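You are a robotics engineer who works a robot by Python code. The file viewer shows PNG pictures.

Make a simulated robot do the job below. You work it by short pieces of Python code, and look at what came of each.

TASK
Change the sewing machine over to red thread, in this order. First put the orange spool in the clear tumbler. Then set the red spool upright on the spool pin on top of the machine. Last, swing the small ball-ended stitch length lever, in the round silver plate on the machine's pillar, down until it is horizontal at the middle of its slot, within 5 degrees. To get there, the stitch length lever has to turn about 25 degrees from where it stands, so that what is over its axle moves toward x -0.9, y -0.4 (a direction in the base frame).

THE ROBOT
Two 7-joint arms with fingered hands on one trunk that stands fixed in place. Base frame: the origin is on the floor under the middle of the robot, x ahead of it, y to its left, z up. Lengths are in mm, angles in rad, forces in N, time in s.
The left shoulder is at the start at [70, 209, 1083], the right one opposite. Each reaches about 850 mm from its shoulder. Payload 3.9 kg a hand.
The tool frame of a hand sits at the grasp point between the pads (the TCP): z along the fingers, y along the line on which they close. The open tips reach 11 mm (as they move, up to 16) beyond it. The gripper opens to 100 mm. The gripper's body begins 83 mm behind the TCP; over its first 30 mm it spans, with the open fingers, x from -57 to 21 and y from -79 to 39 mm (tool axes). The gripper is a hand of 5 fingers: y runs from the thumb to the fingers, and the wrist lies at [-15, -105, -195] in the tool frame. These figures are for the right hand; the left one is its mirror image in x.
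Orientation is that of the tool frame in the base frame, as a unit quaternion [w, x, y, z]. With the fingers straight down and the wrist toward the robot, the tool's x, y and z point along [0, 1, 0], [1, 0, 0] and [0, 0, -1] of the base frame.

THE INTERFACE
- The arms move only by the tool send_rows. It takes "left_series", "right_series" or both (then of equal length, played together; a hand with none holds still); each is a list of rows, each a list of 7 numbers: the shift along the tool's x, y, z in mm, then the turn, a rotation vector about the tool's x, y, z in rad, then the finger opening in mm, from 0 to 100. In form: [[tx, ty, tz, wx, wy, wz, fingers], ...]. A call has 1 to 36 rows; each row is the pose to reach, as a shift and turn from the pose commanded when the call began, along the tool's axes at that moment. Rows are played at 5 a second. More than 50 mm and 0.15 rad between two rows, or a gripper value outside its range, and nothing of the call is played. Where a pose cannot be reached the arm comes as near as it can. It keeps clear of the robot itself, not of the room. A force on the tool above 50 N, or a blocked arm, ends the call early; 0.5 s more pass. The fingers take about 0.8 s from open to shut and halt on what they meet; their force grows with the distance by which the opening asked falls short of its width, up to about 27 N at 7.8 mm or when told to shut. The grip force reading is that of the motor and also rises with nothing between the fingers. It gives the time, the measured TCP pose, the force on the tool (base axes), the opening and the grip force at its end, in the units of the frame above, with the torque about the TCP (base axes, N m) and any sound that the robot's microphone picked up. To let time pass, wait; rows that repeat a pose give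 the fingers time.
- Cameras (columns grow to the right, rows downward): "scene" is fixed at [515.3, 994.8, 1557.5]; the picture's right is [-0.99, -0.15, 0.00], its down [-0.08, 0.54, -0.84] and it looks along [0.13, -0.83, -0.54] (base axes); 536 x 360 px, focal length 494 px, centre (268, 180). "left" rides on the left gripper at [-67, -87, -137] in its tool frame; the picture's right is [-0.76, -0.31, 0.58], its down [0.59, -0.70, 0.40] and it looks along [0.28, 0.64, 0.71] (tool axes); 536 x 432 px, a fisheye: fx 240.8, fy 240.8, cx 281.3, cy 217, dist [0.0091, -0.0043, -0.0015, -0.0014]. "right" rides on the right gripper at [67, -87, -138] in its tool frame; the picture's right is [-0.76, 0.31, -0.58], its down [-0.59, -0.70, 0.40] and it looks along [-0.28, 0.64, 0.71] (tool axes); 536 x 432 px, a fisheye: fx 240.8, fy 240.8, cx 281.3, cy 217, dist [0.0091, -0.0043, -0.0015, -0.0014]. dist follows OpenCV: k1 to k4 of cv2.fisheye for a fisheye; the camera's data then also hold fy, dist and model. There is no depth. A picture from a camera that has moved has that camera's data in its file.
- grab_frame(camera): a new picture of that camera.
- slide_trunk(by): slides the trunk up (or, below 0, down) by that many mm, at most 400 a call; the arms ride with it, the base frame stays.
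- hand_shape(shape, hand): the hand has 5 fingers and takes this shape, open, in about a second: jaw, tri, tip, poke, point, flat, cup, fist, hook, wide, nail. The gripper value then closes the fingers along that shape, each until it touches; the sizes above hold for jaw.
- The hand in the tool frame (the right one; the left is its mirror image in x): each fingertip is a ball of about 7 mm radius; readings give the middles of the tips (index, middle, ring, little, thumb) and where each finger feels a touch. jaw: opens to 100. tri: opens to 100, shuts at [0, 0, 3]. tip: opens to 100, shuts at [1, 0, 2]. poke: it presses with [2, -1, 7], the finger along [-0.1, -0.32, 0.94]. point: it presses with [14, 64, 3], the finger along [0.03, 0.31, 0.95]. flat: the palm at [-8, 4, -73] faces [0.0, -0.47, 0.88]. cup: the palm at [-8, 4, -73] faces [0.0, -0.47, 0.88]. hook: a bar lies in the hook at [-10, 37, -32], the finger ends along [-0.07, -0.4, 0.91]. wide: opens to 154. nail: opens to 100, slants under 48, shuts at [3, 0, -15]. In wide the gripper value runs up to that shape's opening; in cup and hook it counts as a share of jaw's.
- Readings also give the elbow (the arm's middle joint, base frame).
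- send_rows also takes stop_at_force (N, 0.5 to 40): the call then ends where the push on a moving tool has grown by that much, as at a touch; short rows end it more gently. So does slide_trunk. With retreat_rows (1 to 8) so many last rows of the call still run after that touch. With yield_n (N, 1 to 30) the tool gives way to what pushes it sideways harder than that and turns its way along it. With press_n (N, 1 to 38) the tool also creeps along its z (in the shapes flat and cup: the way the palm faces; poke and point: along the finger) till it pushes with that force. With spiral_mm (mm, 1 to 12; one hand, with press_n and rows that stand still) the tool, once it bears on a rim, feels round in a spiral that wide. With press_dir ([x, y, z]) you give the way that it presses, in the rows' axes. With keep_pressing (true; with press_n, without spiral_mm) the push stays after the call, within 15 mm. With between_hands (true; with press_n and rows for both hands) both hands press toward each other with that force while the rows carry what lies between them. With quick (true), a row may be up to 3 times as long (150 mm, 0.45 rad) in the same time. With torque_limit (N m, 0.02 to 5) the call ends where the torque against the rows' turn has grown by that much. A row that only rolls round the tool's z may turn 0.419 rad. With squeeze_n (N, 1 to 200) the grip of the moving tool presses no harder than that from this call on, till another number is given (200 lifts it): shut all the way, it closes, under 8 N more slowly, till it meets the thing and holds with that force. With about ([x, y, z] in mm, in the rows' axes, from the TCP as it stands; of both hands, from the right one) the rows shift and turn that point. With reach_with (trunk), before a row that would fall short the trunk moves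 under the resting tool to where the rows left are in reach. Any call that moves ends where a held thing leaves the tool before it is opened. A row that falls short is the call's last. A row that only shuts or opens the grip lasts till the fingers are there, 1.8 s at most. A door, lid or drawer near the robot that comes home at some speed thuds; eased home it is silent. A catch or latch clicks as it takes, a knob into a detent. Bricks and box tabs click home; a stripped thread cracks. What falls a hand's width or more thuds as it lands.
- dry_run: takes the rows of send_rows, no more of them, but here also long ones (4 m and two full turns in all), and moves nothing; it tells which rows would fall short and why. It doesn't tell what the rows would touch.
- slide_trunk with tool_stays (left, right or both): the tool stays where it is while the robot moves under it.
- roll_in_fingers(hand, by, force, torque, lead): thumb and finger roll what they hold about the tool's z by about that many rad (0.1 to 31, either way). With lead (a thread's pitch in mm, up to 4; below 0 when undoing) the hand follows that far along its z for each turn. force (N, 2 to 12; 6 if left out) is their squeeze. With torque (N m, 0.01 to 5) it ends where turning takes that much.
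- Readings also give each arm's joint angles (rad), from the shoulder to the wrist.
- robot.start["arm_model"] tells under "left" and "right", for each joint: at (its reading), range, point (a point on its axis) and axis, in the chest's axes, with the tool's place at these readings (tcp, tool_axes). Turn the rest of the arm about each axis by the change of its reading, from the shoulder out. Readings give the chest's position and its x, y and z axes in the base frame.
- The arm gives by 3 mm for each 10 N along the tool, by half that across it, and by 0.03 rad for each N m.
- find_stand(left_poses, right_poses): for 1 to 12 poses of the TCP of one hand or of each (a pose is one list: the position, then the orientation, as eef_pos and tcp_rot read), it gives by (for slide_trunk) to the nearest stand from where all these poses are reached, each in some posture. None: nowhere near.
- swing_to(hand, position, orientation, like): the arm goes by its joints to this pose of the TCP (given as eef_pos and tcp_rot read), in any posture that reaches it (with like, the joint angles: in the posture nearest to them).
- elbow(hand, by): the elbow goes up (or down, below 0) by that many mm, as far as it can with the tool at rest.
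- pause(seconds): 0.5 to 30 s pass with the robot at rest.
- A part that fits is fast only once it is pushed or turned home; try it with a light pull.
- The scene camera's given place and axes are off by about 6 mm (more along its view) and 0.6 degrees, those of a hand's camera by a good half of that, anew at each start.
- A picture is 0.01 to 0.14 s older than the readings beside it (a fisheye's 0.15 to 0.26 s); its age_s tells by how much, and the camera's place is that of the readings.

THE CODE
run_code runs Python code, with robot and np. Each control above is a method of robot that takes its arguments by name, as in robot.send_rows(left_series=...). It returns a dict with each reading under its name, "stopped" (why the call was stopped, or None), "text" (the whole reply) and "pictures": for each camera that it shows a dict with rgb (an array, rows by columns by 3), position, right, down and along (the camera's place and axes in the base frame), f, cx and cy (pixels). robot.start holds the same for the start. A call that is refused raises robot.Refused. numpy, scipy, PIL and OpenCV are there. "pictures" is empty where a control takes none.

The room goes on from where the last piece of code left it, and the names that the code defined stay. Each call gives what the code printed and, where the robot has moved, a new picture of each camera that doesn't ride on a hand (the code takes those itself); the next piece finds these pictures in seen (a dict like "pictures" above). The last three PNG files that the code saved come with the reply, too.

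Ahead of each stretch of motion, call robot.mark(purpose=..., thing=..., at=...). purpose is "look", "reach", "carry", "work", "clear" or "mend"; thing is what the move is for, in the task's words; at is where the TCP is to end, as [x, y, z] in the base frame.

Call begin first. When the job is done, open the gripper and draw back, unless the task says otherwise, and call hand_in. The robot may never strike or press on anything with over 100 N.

Request:
begin()

```text
The code runs in /workdir/runs/start0.
t: 0.0
left_eef_pos: [374.0, 486.2, 1252.1]
left_tcp_rot: [0.0, 0.532, 0.847, 0.001]
left_ft_force: [-0.6, -0.4, 0.0]
left_torque: [-0.04, 0.03, -0.02]
left_opening: 99.9
left_grasp_force: 0.1
left_shape: jaw
left_fingertips: [[-6.9, 55.2, 0.1], [11.1, 57.2, 4.6], [28.7, 57.9, 0.0], [43.1, 53.6, -21.2], [0.3, -58.1, 2.9]]
left_joint angles: [2.407, -0.305, -1.827, 1.587, -2.532, 1.995, 1.489]
left_elbow: [254.2, 152.5, 1298.8]
right_eef_pos: [433.3, 0.9, 1233.4]
right_tcp_rot: [0.0, 0.531, 0.847, 0.0]
right_ft_force: [-0.2, -0.1, 0.4]
right_torque: [-0.01, -0.03, 0.03]
right_opening: 99.8
right_grasp_force: 0.1
right_shape: jaw
right_fingertips: [[5.7, 55.0, 0.1], [-11.4, 56.8, 4.4], [-28.2, 56.6, -0.7], [-43.3, 52.9, -20.5], [-0.1, -58.0, 3.3]]
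right_joint angles: [2.96, 0.452, 0.972, 1.672, -0.319, -1.368, 0.894]
right_elbow: [134.8, -311.0, 1343.9]
trunk travel left (down, up): [-725.0, 115.0]
chest position: [-0.1, -0.7, 1083.9]
chest axes: [[1.0, 0.0, 0.0], [0.0, 1.0, 0.0], [0.0, 0.0, 1.0]]
at 0 s; pictures: scene
```

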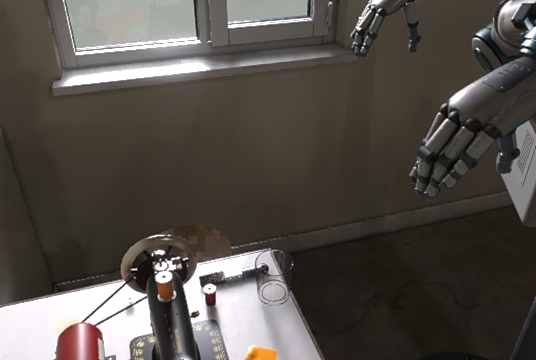

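```python
from PIL import Image
import cv2, json
print(robot.start.keys())
print(robot.start["arm_model"])
P={}
for c in ["scene","left","right"]:
    r=robot.grab_frame(camera=c)
    p=r["pictures"][c]; P[c]=p
    print(c,{k:v for k,v in p.items() if k!='rgb'})
    im=Image.fromarray(p["rgb"])
    if c=="scene":
        im=im.crop((30,200,350,360)).resize((1600,800),Image.BICUBIC)
    else:
        im=im.resize((1072,864),Image.BICUBIC)
    im.save(f"{c}0.png")
```

```text
dict_keys(['stopped', 'text', 't', 'left_eef_pos', 'left_tcp_rot', 'left_ft_force', 'left_torque', 'left_opening', 'left_grasp_force', 'left_shape', 'left_fingertips', 'left_joint angles', 'left_elbow', 'right_eef_pos', 'right_tcp_rot', 'right_ft_force', 'right_torque', 'right_opening', 'right_grasp_force', 'right_shape', 'right_fingertips', 'right_joint angles', 'right_elbow', 'trunk travel left (down, up)', 'chest position', 'chest axes', 'pictures', 'arm_model'])
{'left': {'at': [2.40716, -0.30491, -1.82736, 1.58563, -2.53265, 1.99474, 1.48824], 'range': [[-1.15192, 2.96706], [-0.40143, 2.56563], [-2.56563, 2.56563], [0.03491, 2.51327], [-2.86234, 2.86234], [-2.86234, 2.86234], [-3.00197, 3.00197]], 'point': [[70.0, 139.5, 0.0], [70.0, 208.7, 0.0], [125.2, 182.8, 61.2], [254.4, 149.6, 215.4], [273.0, 241.1, 277.0], [272.2, 453.4, 362.9], [302.1, 467.8, 319.0]], 'axis': [[0.0, -1.0, 0.0], [-0.7422, 0.0, 0.6702], [-0.6393, 0.3001, -0.708], [-0.769, -0.2421, 0.5917], [0.0033, -0.927, -0.375], [-0.8612, -0.4937, -0.1207], [-0.5425, -0.2619, 0.7982]], 'slides': [False, False, False, False, False, False, False], 'tcp': [373.6, 485.7, 168.1], 'tool_axes': [[-0.4338, 0.901, 0.0008], [0.901, 0.4338, 0.0008], [0.0004, 0.0011, -1.0]]}, 'right': {'at': [2.96008, 0.45152, 0.97128, 1.6715, -0.32009, -1.36834, 0.89326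], 'range': [[-1.15192, 2.96706], [-0.40143, 2.56563], [-2.56563, 2.56563], [0.03491, 2.51327], [-2.86234, 2.86234], [-2.86234, 2.86234], [-3.00197, 3.00197]], 'point': [[70.0, -139.5, 0.0], [70.0, -208.8, 0.0], [84.0, -246.5, 76.5], [135.2, -312.4, 262.5], [206.6, -238.7, 306.9], [344.1, -59.3, 344.0], [373.9, -44.9, 300.1]], 'axis': [[0.0, -1.0, 0.0], [0.9836, 0.0, -0.1806], [0.1625, -0.4363, 0.885], [-0.7676, 0.5077, 0.3912], [0.6005, 0.783, 0.1621], [0.9923, -0.1236, 0.0064], [0.5418, 0.2619, -0.7986]], 'slides': [False, False, False, False, False, False, False], 'tcp': [432.3, 0.0, 149.0], 'tool_axes': [[-0.4349, 0.9005, 0.0003], [0.9005, 0.4349, 0.0], [-0.0001, 0.0003, -1.0]]}}
scene {'position': array([ 515.3,  994.8, 1557.5]), 'right': array([-0.9879, -0.155 ,  0.    ]), 'down': array([-0.0843,  0.5375, -0.839 ]), 'along': array([ 0.13  , -0.8289, -0.5441]), 'f': 494.5, 'cx': 268.0, 'cy': 180.0, 'age_s': 0.047}
left {'position': array([ 325.6,  387.4, 1389. ]), 'right': array([ 0.0526, -0.8141, -0.5783]), 'down': array([-0.8884,  0.2262, -0.3994]), 'along': array([ 0.456 ,  0.5347, -0.7114]), 'f': 240.8, 'cx': 281.3, 'cy': 217.0, 'fy': 240.8, 'dist': array([ 0.0091, -0.0043, -0.0015, -0.0014]), 'model': 'fisheye', 'age_s': 0.218}
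right {'position': array([ 325.4,   22.9, 1369.4]), 'right': array([ 0.6051, -0.548 ,  0.5775]), 'down': array([-0.3771, -0.8361, -0.3983]), 'along': array([ 0.7012,  0.0233, -0.7126]), 'f': 240.8, 'cx': 281.3, 'cy': 217.0, 'fy': 240.8, 'dist': array([ 0.0091, -0.0043, -0.0015, -0.0014]), 'model': 'fisheye', 'age_s': 0.176}
at 0 s; pictures: scene0.png, left0.png, right0.png
```

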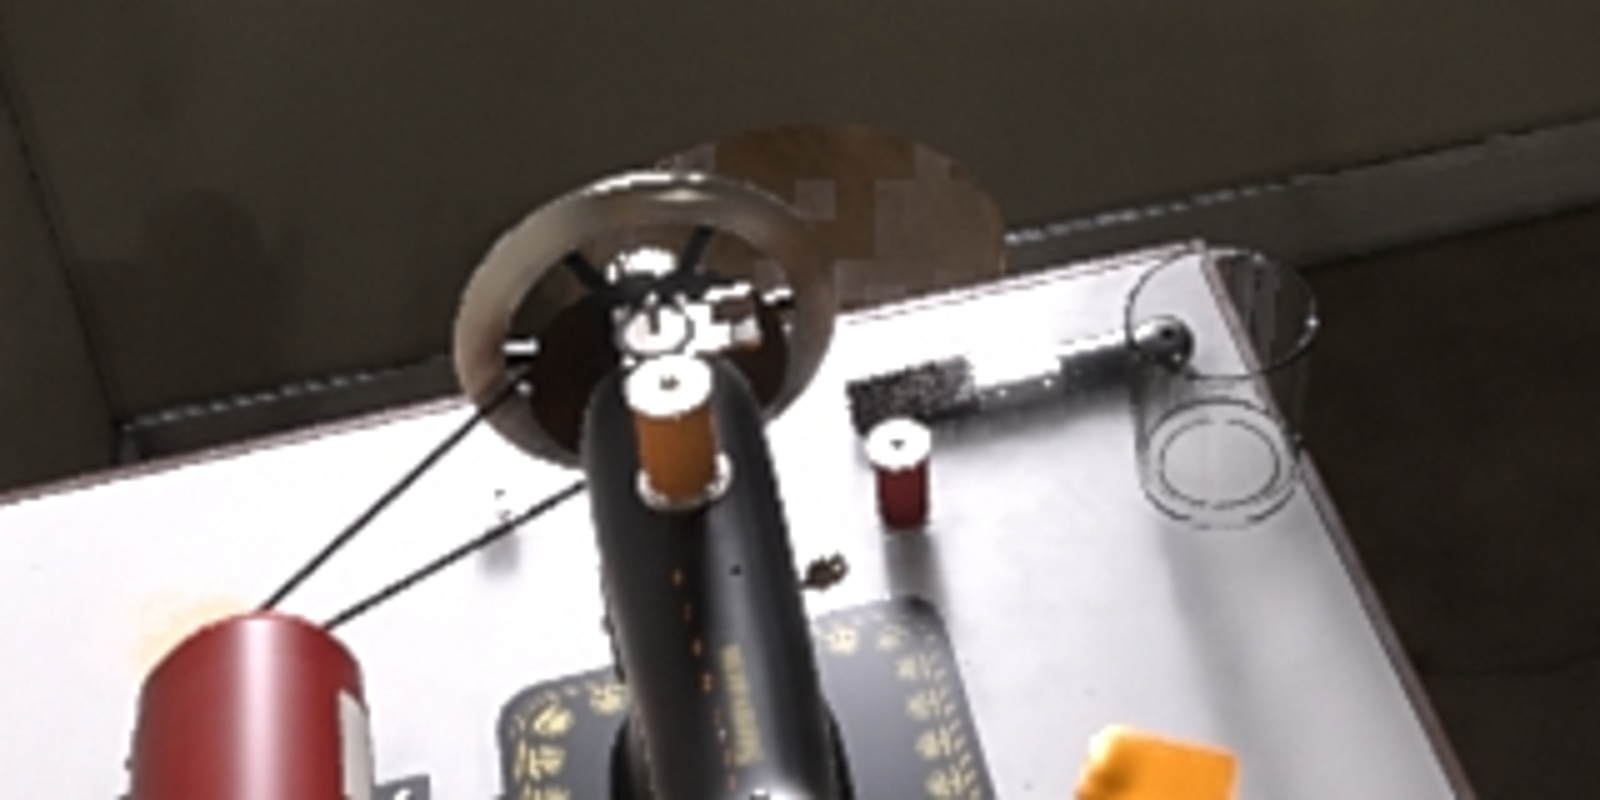

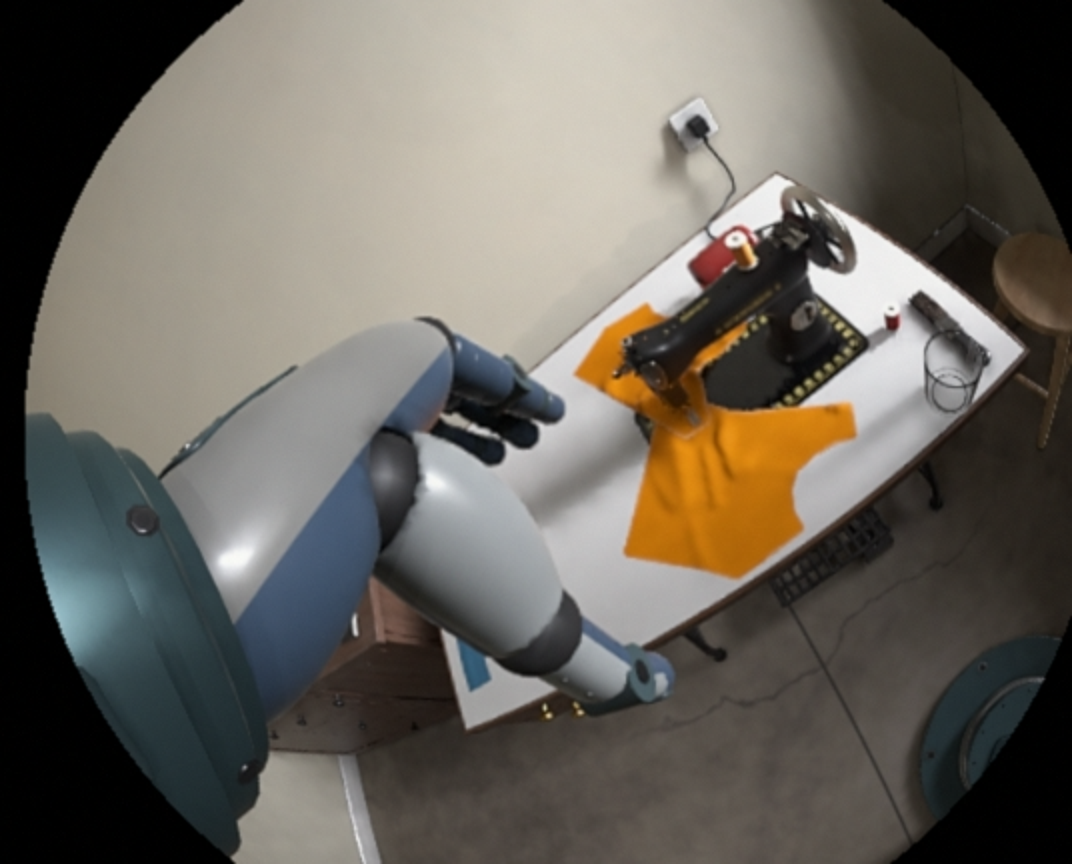

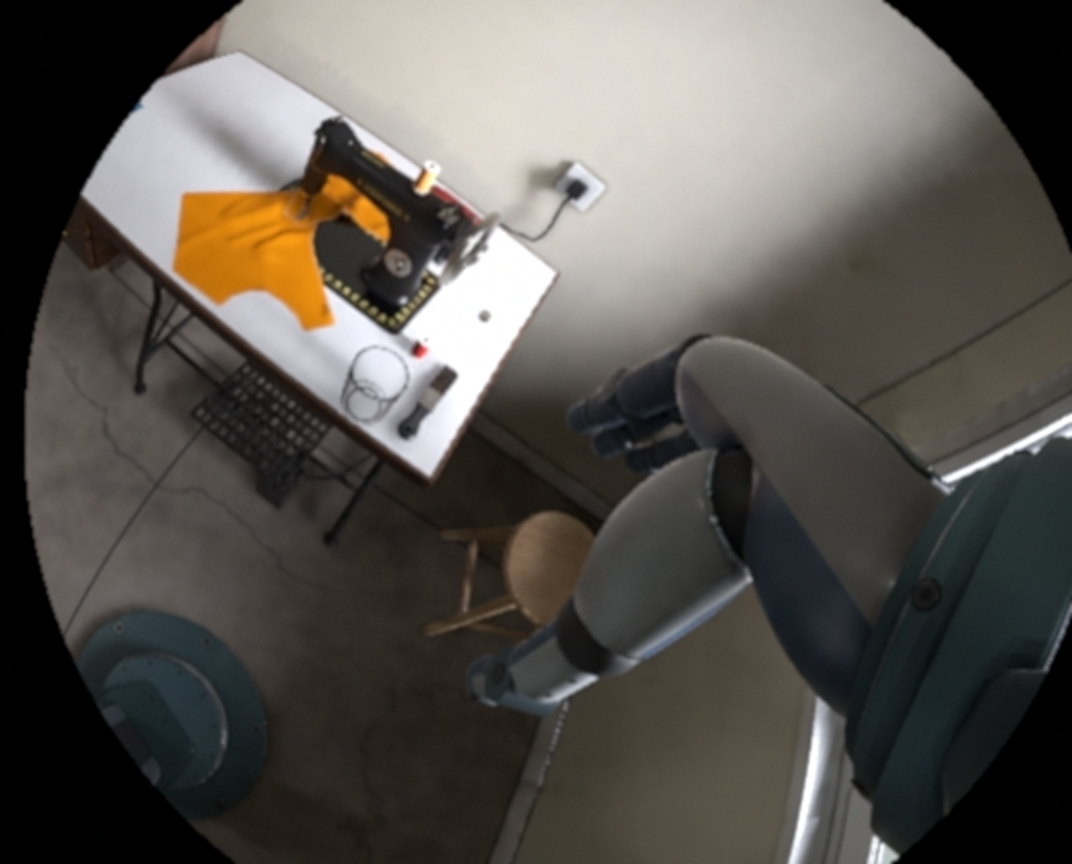

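```python
from scipy.spatial.transform import Rotation as Rot
from PIL import ImageDraw
def ray(p,u,v):
    if p.get('model')=='fisheye':
        x=(u-p['cx'])/p['f']; y=(v-p['cy'])/p['fy']
        td=np.hypot(x,y); th=td; k=p['dist']
        for i in range(20):
            th=td/(1+k[0]*th**2+k[1]*th**4+k[2]*th**6+k[3]*th**8)
        s=np.sin(th)/max(td,1e-9)
        d=np.array([x*s,y*s,np.cos(th)])
    else:
        d=np.array([(u-p['cx'])/p['f'],(v-p['cy'])/p['f'],1.]); d/=np.linalg.norm(d)
    w=d[0]*p['right']+d[1]*p['down']+d[2]*p['along']
    return np.array(p['position'],float), w/np.linalg.norm(w)
def proj(p,X):
    d=np.array(X,float)-p['position']
    x,y,z=d@p['right'],d@p['down'],d@p['along']
    if p.get('model')=='fisheye':
        r=np.hypot(x,y); th=np.arctan2(r,z); k=p['dist']
        td=th*(1+k[0]*th**2+k[1]*th**4+k[2]*th**6+k[3]*th**8)
        return np.array([p['cx']+p['f']*td*x/max(r,1e-9),p['cy']+p['fy']*td*y/max(r,1e-9)])
    return np.array([p['cx']+p['f']*x/z,p['cy']+p['f']*y/z])
def tri(obs):
    A=np.zeros((3,3));b=np.zeros(3)
    for p,u,v in obs:
        o,d=ray(p,u,v); M=np.eye(3)-np.outer(d,d); A+=M;b+=M@o
    X=np.linalg.solve(A,b)
    return X,[np.round(proj(p,X)-[u,v],1) for p,u,v in obs]
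def onz(p,u,v,z):
    o,d=ray(p,u,v); return o+d*(z-o[2])/d[2]
def zoom(p,box,name,s=None,marks=(),gamma=1.0,step=10):
    x0,y0,x1,y1=box
    if s is None: s=int(min(1400/(x1-x0),1000/(y1-y0)))
    a=p['rgb']
    if gamma!=1: a=(255*(a/255.)**gamma).astype(np.uint8)
    im=Image.fromarray(a).crop(box).resize(((x1-x0)*s,(y1-y0)*s),Image.BICUBIC)
    d=ImageDraw.Draw(im)
    for x in range((x0+step-1)//step*step,x1,step):
        X=(x-x0+.5)*s; d.line([X,0,X,8],fill=(0,255,0)); d.text((X+2,8),str(x),fill=(0,255,0))
    for y in range((y0+step-1)//step*step,y1,step):
        Y=(y-y0+.5)*s; d.line([0,Y,8,Y],fill=(0,255,0)); d.text((10,Y-4),str(y),fill=(0,255,0))
    for m in marks:
        u,v=proj(p,m) if len(m)==3 else m
        X=(u-x0+.5)*s;Y=(v-y0+.5)*s
        d.line([X-5,Y,X+5,Y],fill=(0,255,255)); d.line([X,Y-5,X,Y+5],fill=(0,255,255))
    im.save(name); print(name,'box',box,'scale',s)
zoom(P['left'],(340,80,520,220),'a.png',7,gamma=.7)
zoom(P['right'],(140,60,290,250),'b.png',6,gamma=.7)
zoom(P['scene'],(120,230,310,360),'c.png',7,gamma=.8)
```

```text
a.png box (340, 80, 520, 220) scale 7
b.png box (140, 60, 290, 250) scale 6
c.png box (120, 230, 310, 360) scale 7
at 0 s; pictures: a.png, b.png, c.png
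```

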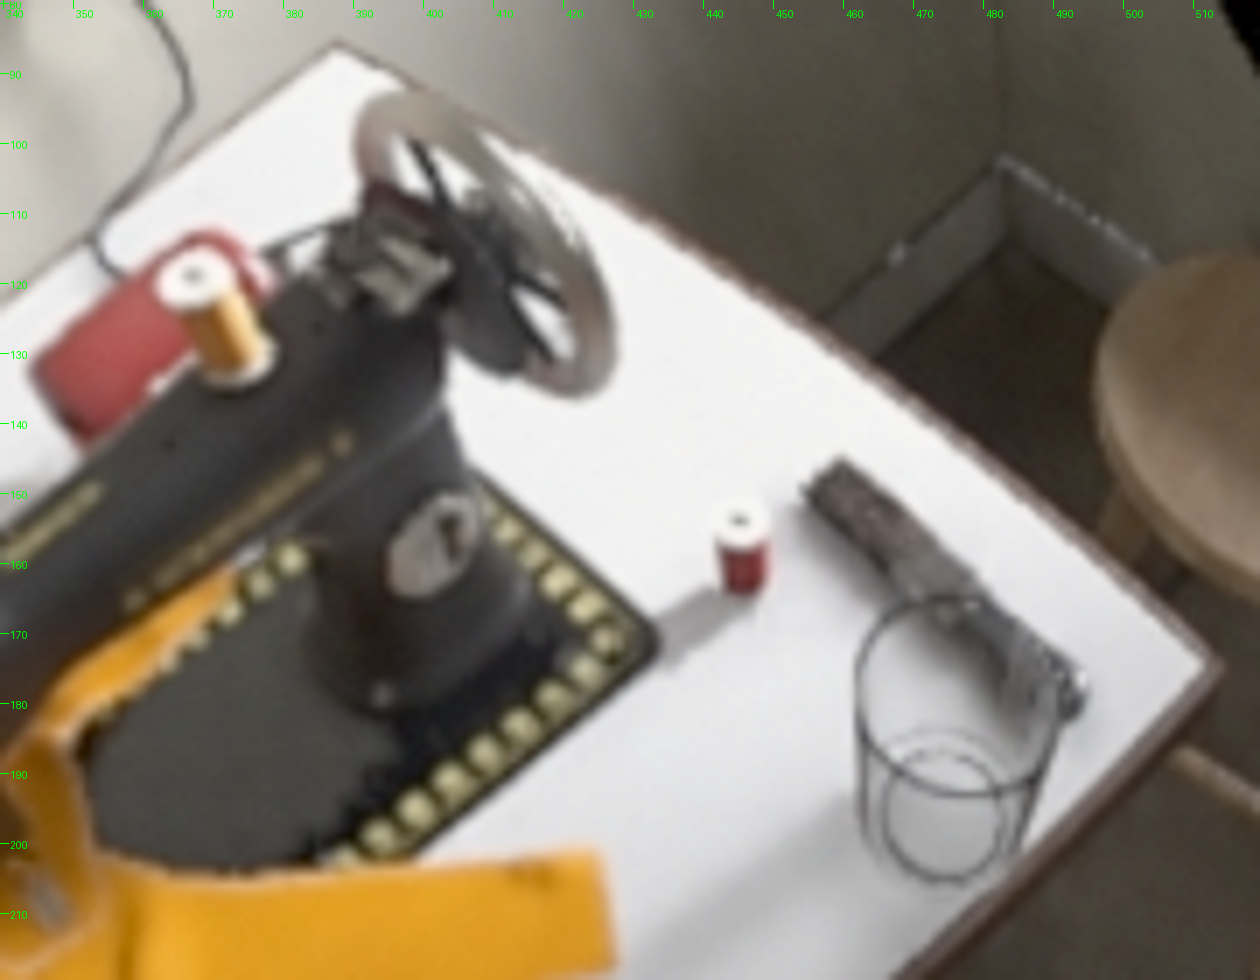

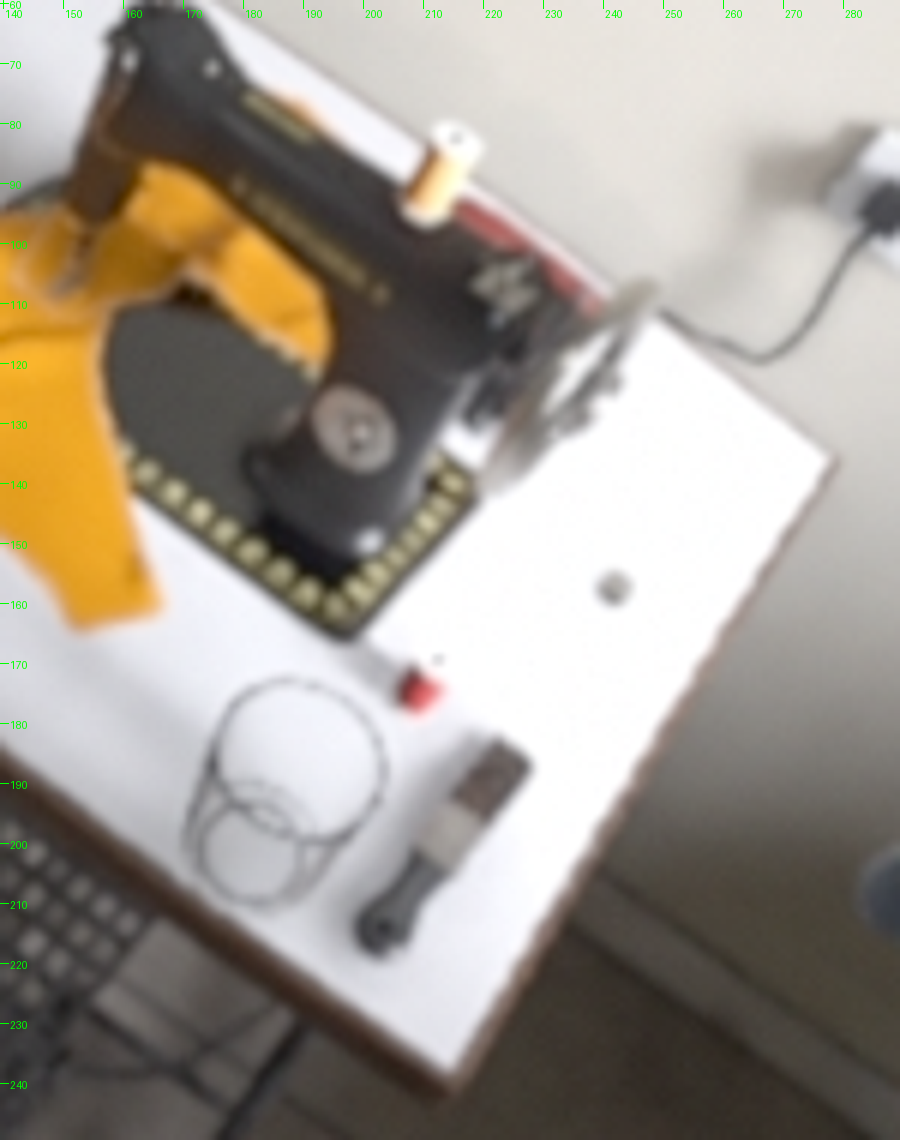

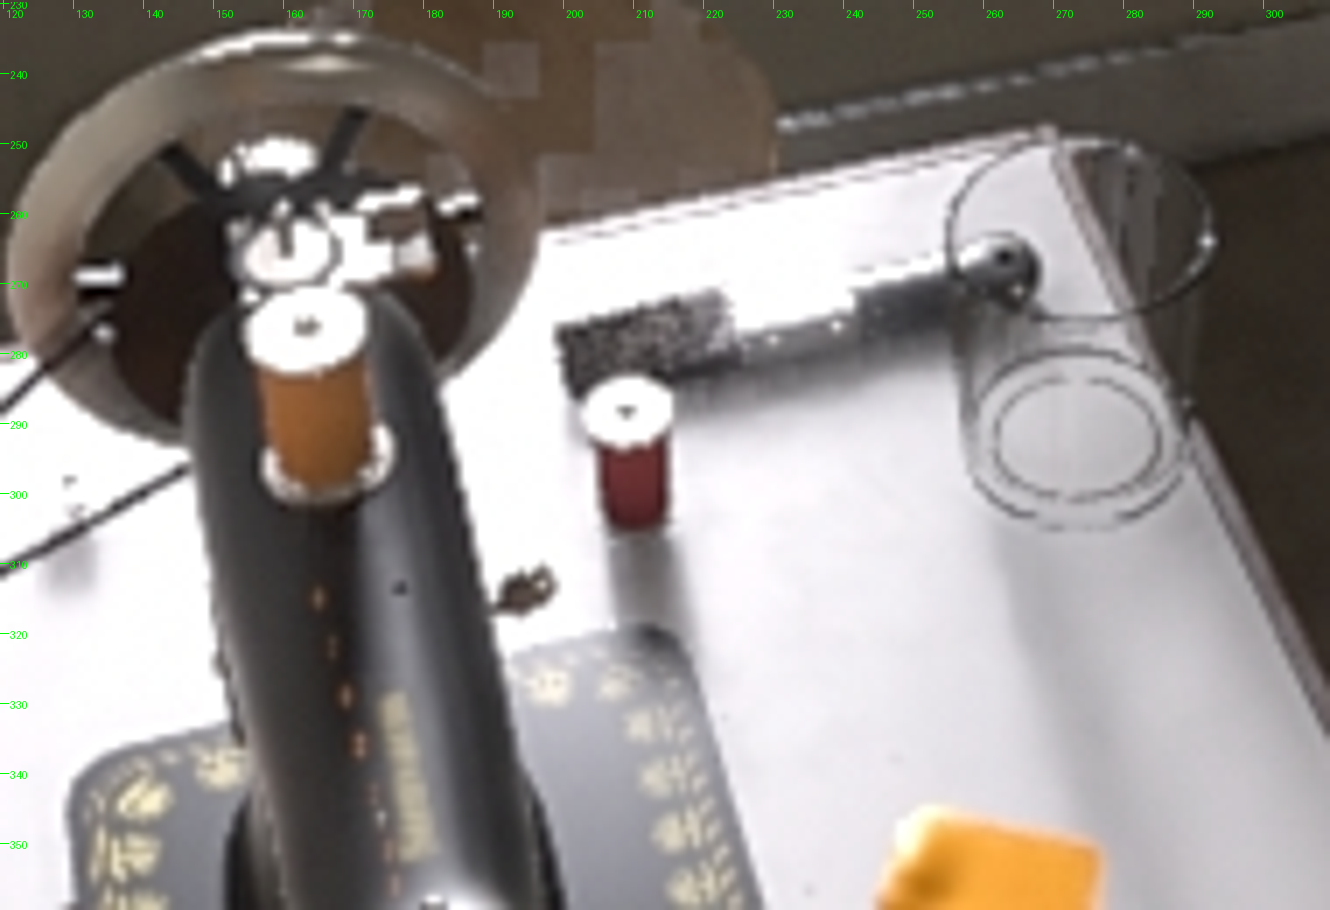

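```python
np.set_printoptions(precision=1,suppress=True)
L,R_,S=P['left'],P['right'],P['scene']
pts={
'orange top':[(L,367.2,118.8),(R_,215.5,82.3),(S,163.3,276.1)],
'red top':[(L,445.2,153.8),(R_,212.4,169.3),(S,209,288.2)],
'table corner':[(L,512.3,174.3),(R_,215.3,238.3),(S,268.8,248.3)],
'table corner2':[(L,387.6,86),(R_,278.3,135.8)],
'glass rim':[(L,476.3,178.7),(R_,189.6,186),(S,273.8,262.2)],
'glass bot':[(L,474.3,196),(R_,181.3,201.7),(S,273.3,292.2)],
'lever ball':[(L,404.3,153.8),(R_,199.3,131.8),(S,195,313.7)],
'plate':[(L,401.7,157.3),(R_,198.3,130.6)],
'bed corner':[(L,433.3,171.5),(R_,197.3,165.8),(S,215,319.5)],
'wheel hub':[(L,410.5,114),(R_,233.5,125),(S,159,262)],
'winder':[(L,395,116),(R_,223,107),(S,160,265)],
'brush hole':[(R_,202.7,214),(S,263,266.3)],
}
X={}
for k,o in pts.items():
    X[k],e=tri(o); print(k,X[k],e)
for k in ['orange top','red top']:
    o=pts[k]
    for a,b in [(0,1),(0,2),(1,2)]: print(k,a,b,tri([o[a],o[b]]))
```

```text
orange top [768.9 447.4 999.9] [array([-0.8,  2.2]), array([ 2. , -0.1]), array([ 1. , -0.8])]
red top [752.4 274.4 803.5] [array([-0.9,  1.7]), array([1.5, 0. ]), array([ 0.6, -0.9])]
table corner [655.   88.5 767.7] [array([-0.8,  1.1]), array([0.8, 0.1]), array([ 0.2, -0.8])]
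table corner2 [1171.1  352.8  780.8] [array([0.5, 1.2]), array([ 1. , -0.6])]
glass rim [623.  229.1 853.5] [array([-0.5,  1.4]), array([ 1. , -0.1]), array([ 0.1, -0.7])]
glass bot [623.6 227.9 765.3] [array([-0.7,  1.4]), array([1. , 0.1]), array([ 0.1, -0.9])]
lever ball [747.8 389.7 854.2] [array([0.3, 3. ]), array([ 1.8, -0.9]), array([-0.5, -1.1])]
plate [747.9 398.  849.4] [array([0.4, 1.4]), array([ 1.1, -0.6])]
bed corner [732.8 320.9 765. ] [array([-0.6,  1.2]), array([0.3, 0.2]), array([-0.6, -1.4])]
wheel hub [819.9 340.1 922.9] [array([-1.2,  2. ]), array([ 3.2, -0.2]), array([2.7, 0.6])]
winder [793.9 385.1 957.5] [array([-2.1,  2.2]), array([ 4.9, -0.2]), array([5. , 1.7])]
brush hole [655.7 166.7 777.1] [array([ 0.4, -0.1]), array([0.5, 0.3])]
orange top 0 1 (array([ 760.2,  442.7, 1007.2]), [array([0.7, 1.8]), array([ 1.4, -0.9])])
orange top 0 2 (array([773.1, 445.2, 998.6]), [array([-0. ,  1.2]), array([-0.9, -1.5])])
orange top 1 2 (array([767.7, 450.2, 998.3]), [array([ 0.9, -0.3]), array([1.2, 1.2])])
red top 0 1 (array([744.7, 272.4, 813.8]), [array([0.4, 1.4]), array([ 1.1, -0.7])])
red top 0 2 (array([756.8, 270.5, 799.7]), [array([-0.1,  1. ]), array([-0.8, -1.1])])
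red top 1 2 (array([751.5, 276.8, 801.7]), [array([ 0.7, -0.2]), array([0.8, 0.6])])
at 0 s; pictures: none, as the robot has not moved
```

```python
from scipy.optimize import least_squares
# wheel outline fit (outer silhouette points)
wl=[(390.5,101),(393,94.5),(400,92.7),(408,97),(418,108),(425,119),(427.3,128),(425.5,134),(421,136),(415,134.5)]
ws=[(120.7,268),(124,256),(133,245),(148,236),(163,233.5),(178,237),(191,247),(196.7,261),(194.5,273),(186,283),(130,286),(145,293)]
wr=[(219.5,140),(222,142),(228,138),(249,108.5),(247,105.8),(241,108)]
def ringd(p,u,v,c,ax,R):
    o,d=ray(p,u,v); e1=np.array([-ax[1],ax[0],0]); t=np.linspace(0,2*np.pi,720)
    Q=c+R*(np.outer(np.cos(t),e1)+np.outer(np.sin(t),[0,0,1]))-o
    return np.min(np.linalg.norm(Q-np.outer(Q@d,d),axis=1))
def f(x):
    ax=np.array([np.cos(x[3]),np.sin(x[3]),0])
    return [ringd(p,u,v,x[:3],ax,x[4])-x[5] for p,l in [(L,wl),(S,ws),(R_,wr)] for u,v in l]
s=least_squares(f,[820,340,923,np.radians(117),65,7],diff_step=1e-3); print(s.x,np.degrees(s.x[3]),np.array(f(s.x)))
def Q(Rm):
    q=Rot.from_matrix(Rm).as_quat(); return [q[3],q[0],q[1],q[2]]
def RM(q): return Rot.from_quat([q[1],q[2],q[3],q[0]]).as_matrix()
def ori(yaw,tx=0,ty=0):
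    # yaw: heading of tool y; tx: tips tilt toward +y(tool); ty: tips tilt toward +x(tool)
    a=np.radians(yaw); y=np.array([np.cos(a),np.sin(a),0]); z=np.array([0,0,-1.]); x=np.cross(y,z)
    return np.c_[x,y,z]@Rot.from_rotvec([0,np.radians(ty),0]).as_matrix()@Rot.from_rotvec([-np.radians(tx),0,0]).as_matrix()
for yaw,tx,ty in [(20,0,0),(20,10,0),(20,15,0),(20,20,0),(45,10,-10),(60,0,-20),(60,0,-30),(70,0,-45),(50,10,-25)]:
    Rm=ori(yaw,tx,ty)
    r=robot.find_stand(left_poses=[[769,447,988]+Q(Rm),[769,447,1050]+Q(Rm)])
    print(yaw,tx,ty,np.round(Rm[:,2],2).tolist(),r['text'])
```

```text
[817.6 343.4 923.9   2.   68.8   4.3] 115.78785208386975 [-3.1 -2.8  3.9  4.8  2.8  2.4 -0.6 -1.8  0.6 -3.3  1.3 -0.4 -1.6 -1.7
 -3.3 -1.5  2.1 -0.7 -3.2 -1.2  1.7  1.7  0.7 -2.9  0.5 -2.4  0.8  7.4]
20 0 0 [0.0, 0.0, -1.0] by: None
20 10 0 [0.16, 0.06, -0.98] by: None
20 15 0 [0.24, 0.09, -0.97] by: 100.0
20 20 0 [0.32, 0.12, -0.94] by: 100.0
45 10 -10 [0.24, 0.0, -0.97] by: None
60 0 -20 [0.3, -0.17, -0.94] by: None
60 0 -30 [0.43, -0.25, -0.87] by: 100.0
70 0 -45 [0.66, -0.24, -0.71] by: 0.0
50 10 -25 [0.43, -0.13, -0.89] by: 100.0
at 0 s; pictures: scene
```

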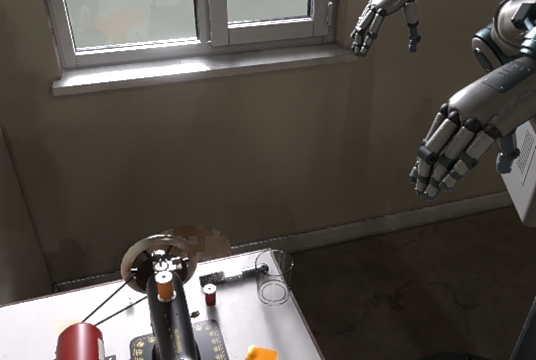

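```python
AM=robot.start['arm_model']['left']
q_at=np.array(AM['at']); rng=np.array(AM['range']); PT=np.array(AM['point']); AX=np.array(AM['axis']); AX/=np.linalg.norm(AX,axis=1)[:,None]
R0=np.array(AM['tool_axes']).T
def fk(q,chest_z=1083.9,full=False):
    Rm=np.eye(3); t=np.zeros(3); js=[]
    for i in range(7):
        js.append(Rm@PT[i]+t+[0,0,chest_z])
        Ri=Rot.from_rotvec(AX[i]*(q[i]-q_at[i])).as_matrix()
        t=t+Rm@(PT[i]-Ri@PT[i]); Rm=Rm@Ri
    p=Rm@np.array(AM['tcp'])+t+[0,0,chest_z]
    return (p,Rm@R0,js) if full else (p,Rm@R0)
def ik(p,Rm,q0,cz=1083.9,w=1.0):
    def f(q):
        a,b=fk(q,cz); return np.r_[a-p,300*Rot.from_matrix(b@Rm.T).as_rotvec(),w*(q-q0)]
    s=least_squares(f,np.clip(q0,rng[:,0]+.021,rng[:,1]-.021),bounds=(rng[:,0]+.02,rng[:,1]-.02))
    return s.x,np.linalg.norm(s.fun[:6])
robot.mark(purpose="reach",thing="orange spool",at=[769,447,988])
r=robot.hand_shape(shape="tri",hand="left"); print(r['text'])
p=robot.grab_frame(camera="left")['pictures']['left']; Image.fromarray(p['rgb']).resize((1072,864),Image.BICUBIC).save('a.png')
p=robot.grab_frame(camera="scene")['pictures']['scene']; zoom(p,(390,40,536,220),'b.png',5,gamma=.7)
```

```text
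t: 0.9
left_eef_pos: [374.0, 486.2, 1252.1]
left_tcp_rot: [0.0, 0.532, 0.847, 0.001]
left_ft_force: [-0.2, -0.4, -0.2]
left_torque: [-0.03, -0.04, -0.04]
left_opening: 99.9
left_grasp_force: 0.2
left_shape: tri
left_fingertips: [[-8.7, 54.8, -0.2], [9.3, 57.1, 3.5], [23.6, -16.7, -35.3], [33.9, -13.6, -43.5], [0.3, -58.1, 2.9]]
left_joint angles: [2.407, -0.305, -1.827, 1.587, -2.532, 1.995, 1.489]
left_elbow: [254.2, 152.5, 1298.8]
right_eef_pos: [433.2, 0.9, 1233.4]
right_tcp_rot: [0.0, 0.531, 0.847, 0.0]
right_ft_force: [-0.6, 0.4, -0.4]
right_torque: [-0.01, 0.0, -0.01]
right_opening: 99.8
right_grasp_force: 0.1
right_shape: jaw
right_fingertips: [[5.7, 55.0, 0.1], [-11.4, 56.8, 4.4], [-28.2, 56.6, -0.7], [-43.3, 52.9, -20.5], [-0.1, -58.0, 3.3]]
right_joint angles: [2.96, 0.452, 0.972, 1.672, -0.319, -1.368, 0.894]
right_elbow: [134.8, -311.0, 1343.9]
trunk travel left (down, up): [-725.0, 115.0]
chest position: [-0.1, -0.7, 1083.9]
chest axes: [[1.0, 0.0, 0.0], [0.0, 1.0, 0.0], [0.0, 0.0, 1.0]]
b.png box (390, 40, 536, 220) scale 5
at 1 s; pictures: scene, a.png, b.png
```

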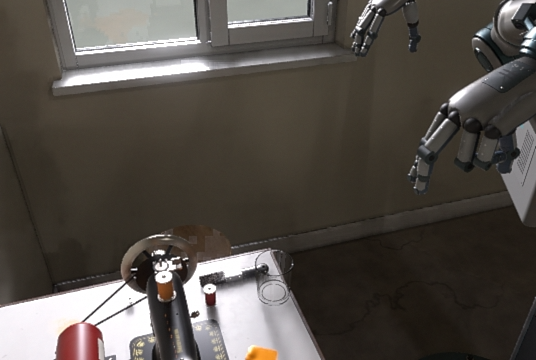

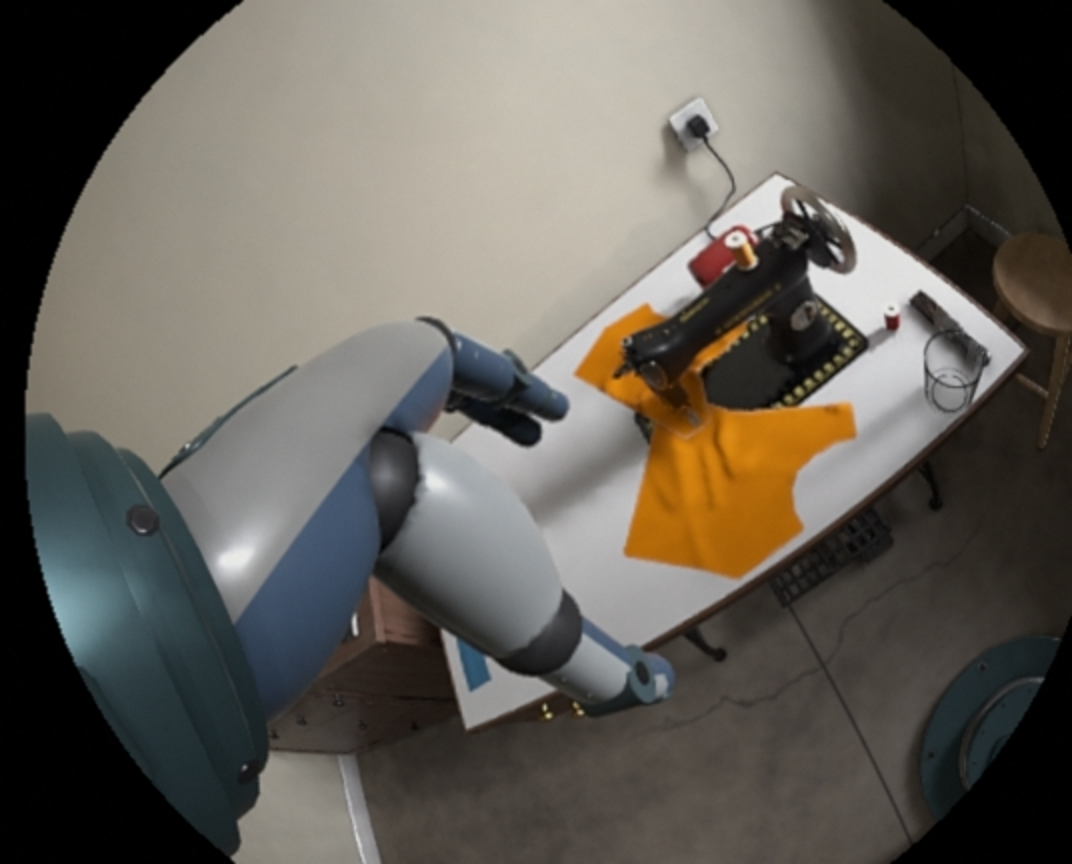

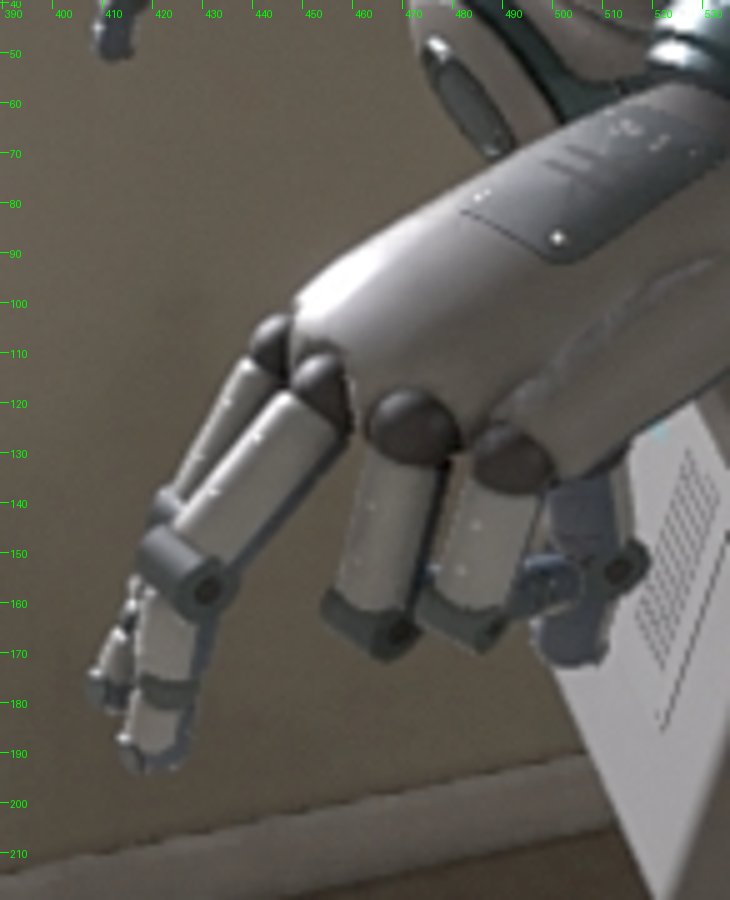

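```python
Ps=p
tp=np.array(r['left_eef_pos']); tR=RM(r['left_tcp_rot'])
tips=np.array(r['left_fingertips'])
for t in tips: print(t,proj(Ps,tp+tR@t))
def ontoolx(p,u,v,x):
    o,d=ray(p,u,v); o=tR.T@(o-tp); d=tR.T@d
    return o+d*(x-o[0])/d[0]
for n,u,v,x in [('iMCP',444,108,-13),('mMCP',454,117,8),('rMCP',472,125,28),('lMCP',492,131,47),('iPIP',423,142,-11),('mPIP',426,153,9),('rPIP',464,165,27),('lPIP',482,163,43),('mDIP',423,178,9),('mtip',420,188,9),('thumbIP',508,152,0),('thumbtip',503,167,0),('back',480,75,0),('wrist',530,48,15)]:
    print(n,ontoolx(Ps,u,v,x))
zoom(Ps,(400,0,536,220),'b.png',5,marks=[tp+tR@t for t in tips]+[tp+tR@np.array(t) for t in [(-67,-87,-137),(15,-72,-151),(15,-105,-195)]],gamma=.7)
zoom(Ps,(330,0,440,70),'c.png',10,gamma=.7)
```

```text
[-8.7 54.8 -0.2] [411.6 178.8]
[ 9.3 57.1  3.5] [417.7 190.3]
[ 23.6 -16.7 -35.3] [490.9 156.7]
[ 33.9 -13.6 -43.5] [496.7 155.1]
[  0.3 -58.1   2.9] [499.8 170.1]
iMCP [-13.   27.9 -82.5]
mMCP [  8.   29.8 -81.8]
rMCP [ 28.   22.4 -81.1]
lMCP [ 47.   13.7 -82.5]
iPIP [-11.   47.4 -45.4]
mPIP [  9.   55.8 -43.8]
rPIP [ 27.   18.9 -33. ]
lPIP [ 43.   11.3 -43.3]
mDIP [  9.   53.2 -11.8]
mtip [ 9.  54.4  1.1]
thumbIP [  0.  -62.5 -20.8]
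thumbtip [  0.  -61.8  -0.6]
back [   0.     3.2 -121.5]
wrist [  15.   -35.1 -150.4]
b.png box (400, 0, 536, 220) scale 5
c.png box (330, 0, 440, 70) scale 10
at 1 s; pictures: b.png, c.png
```

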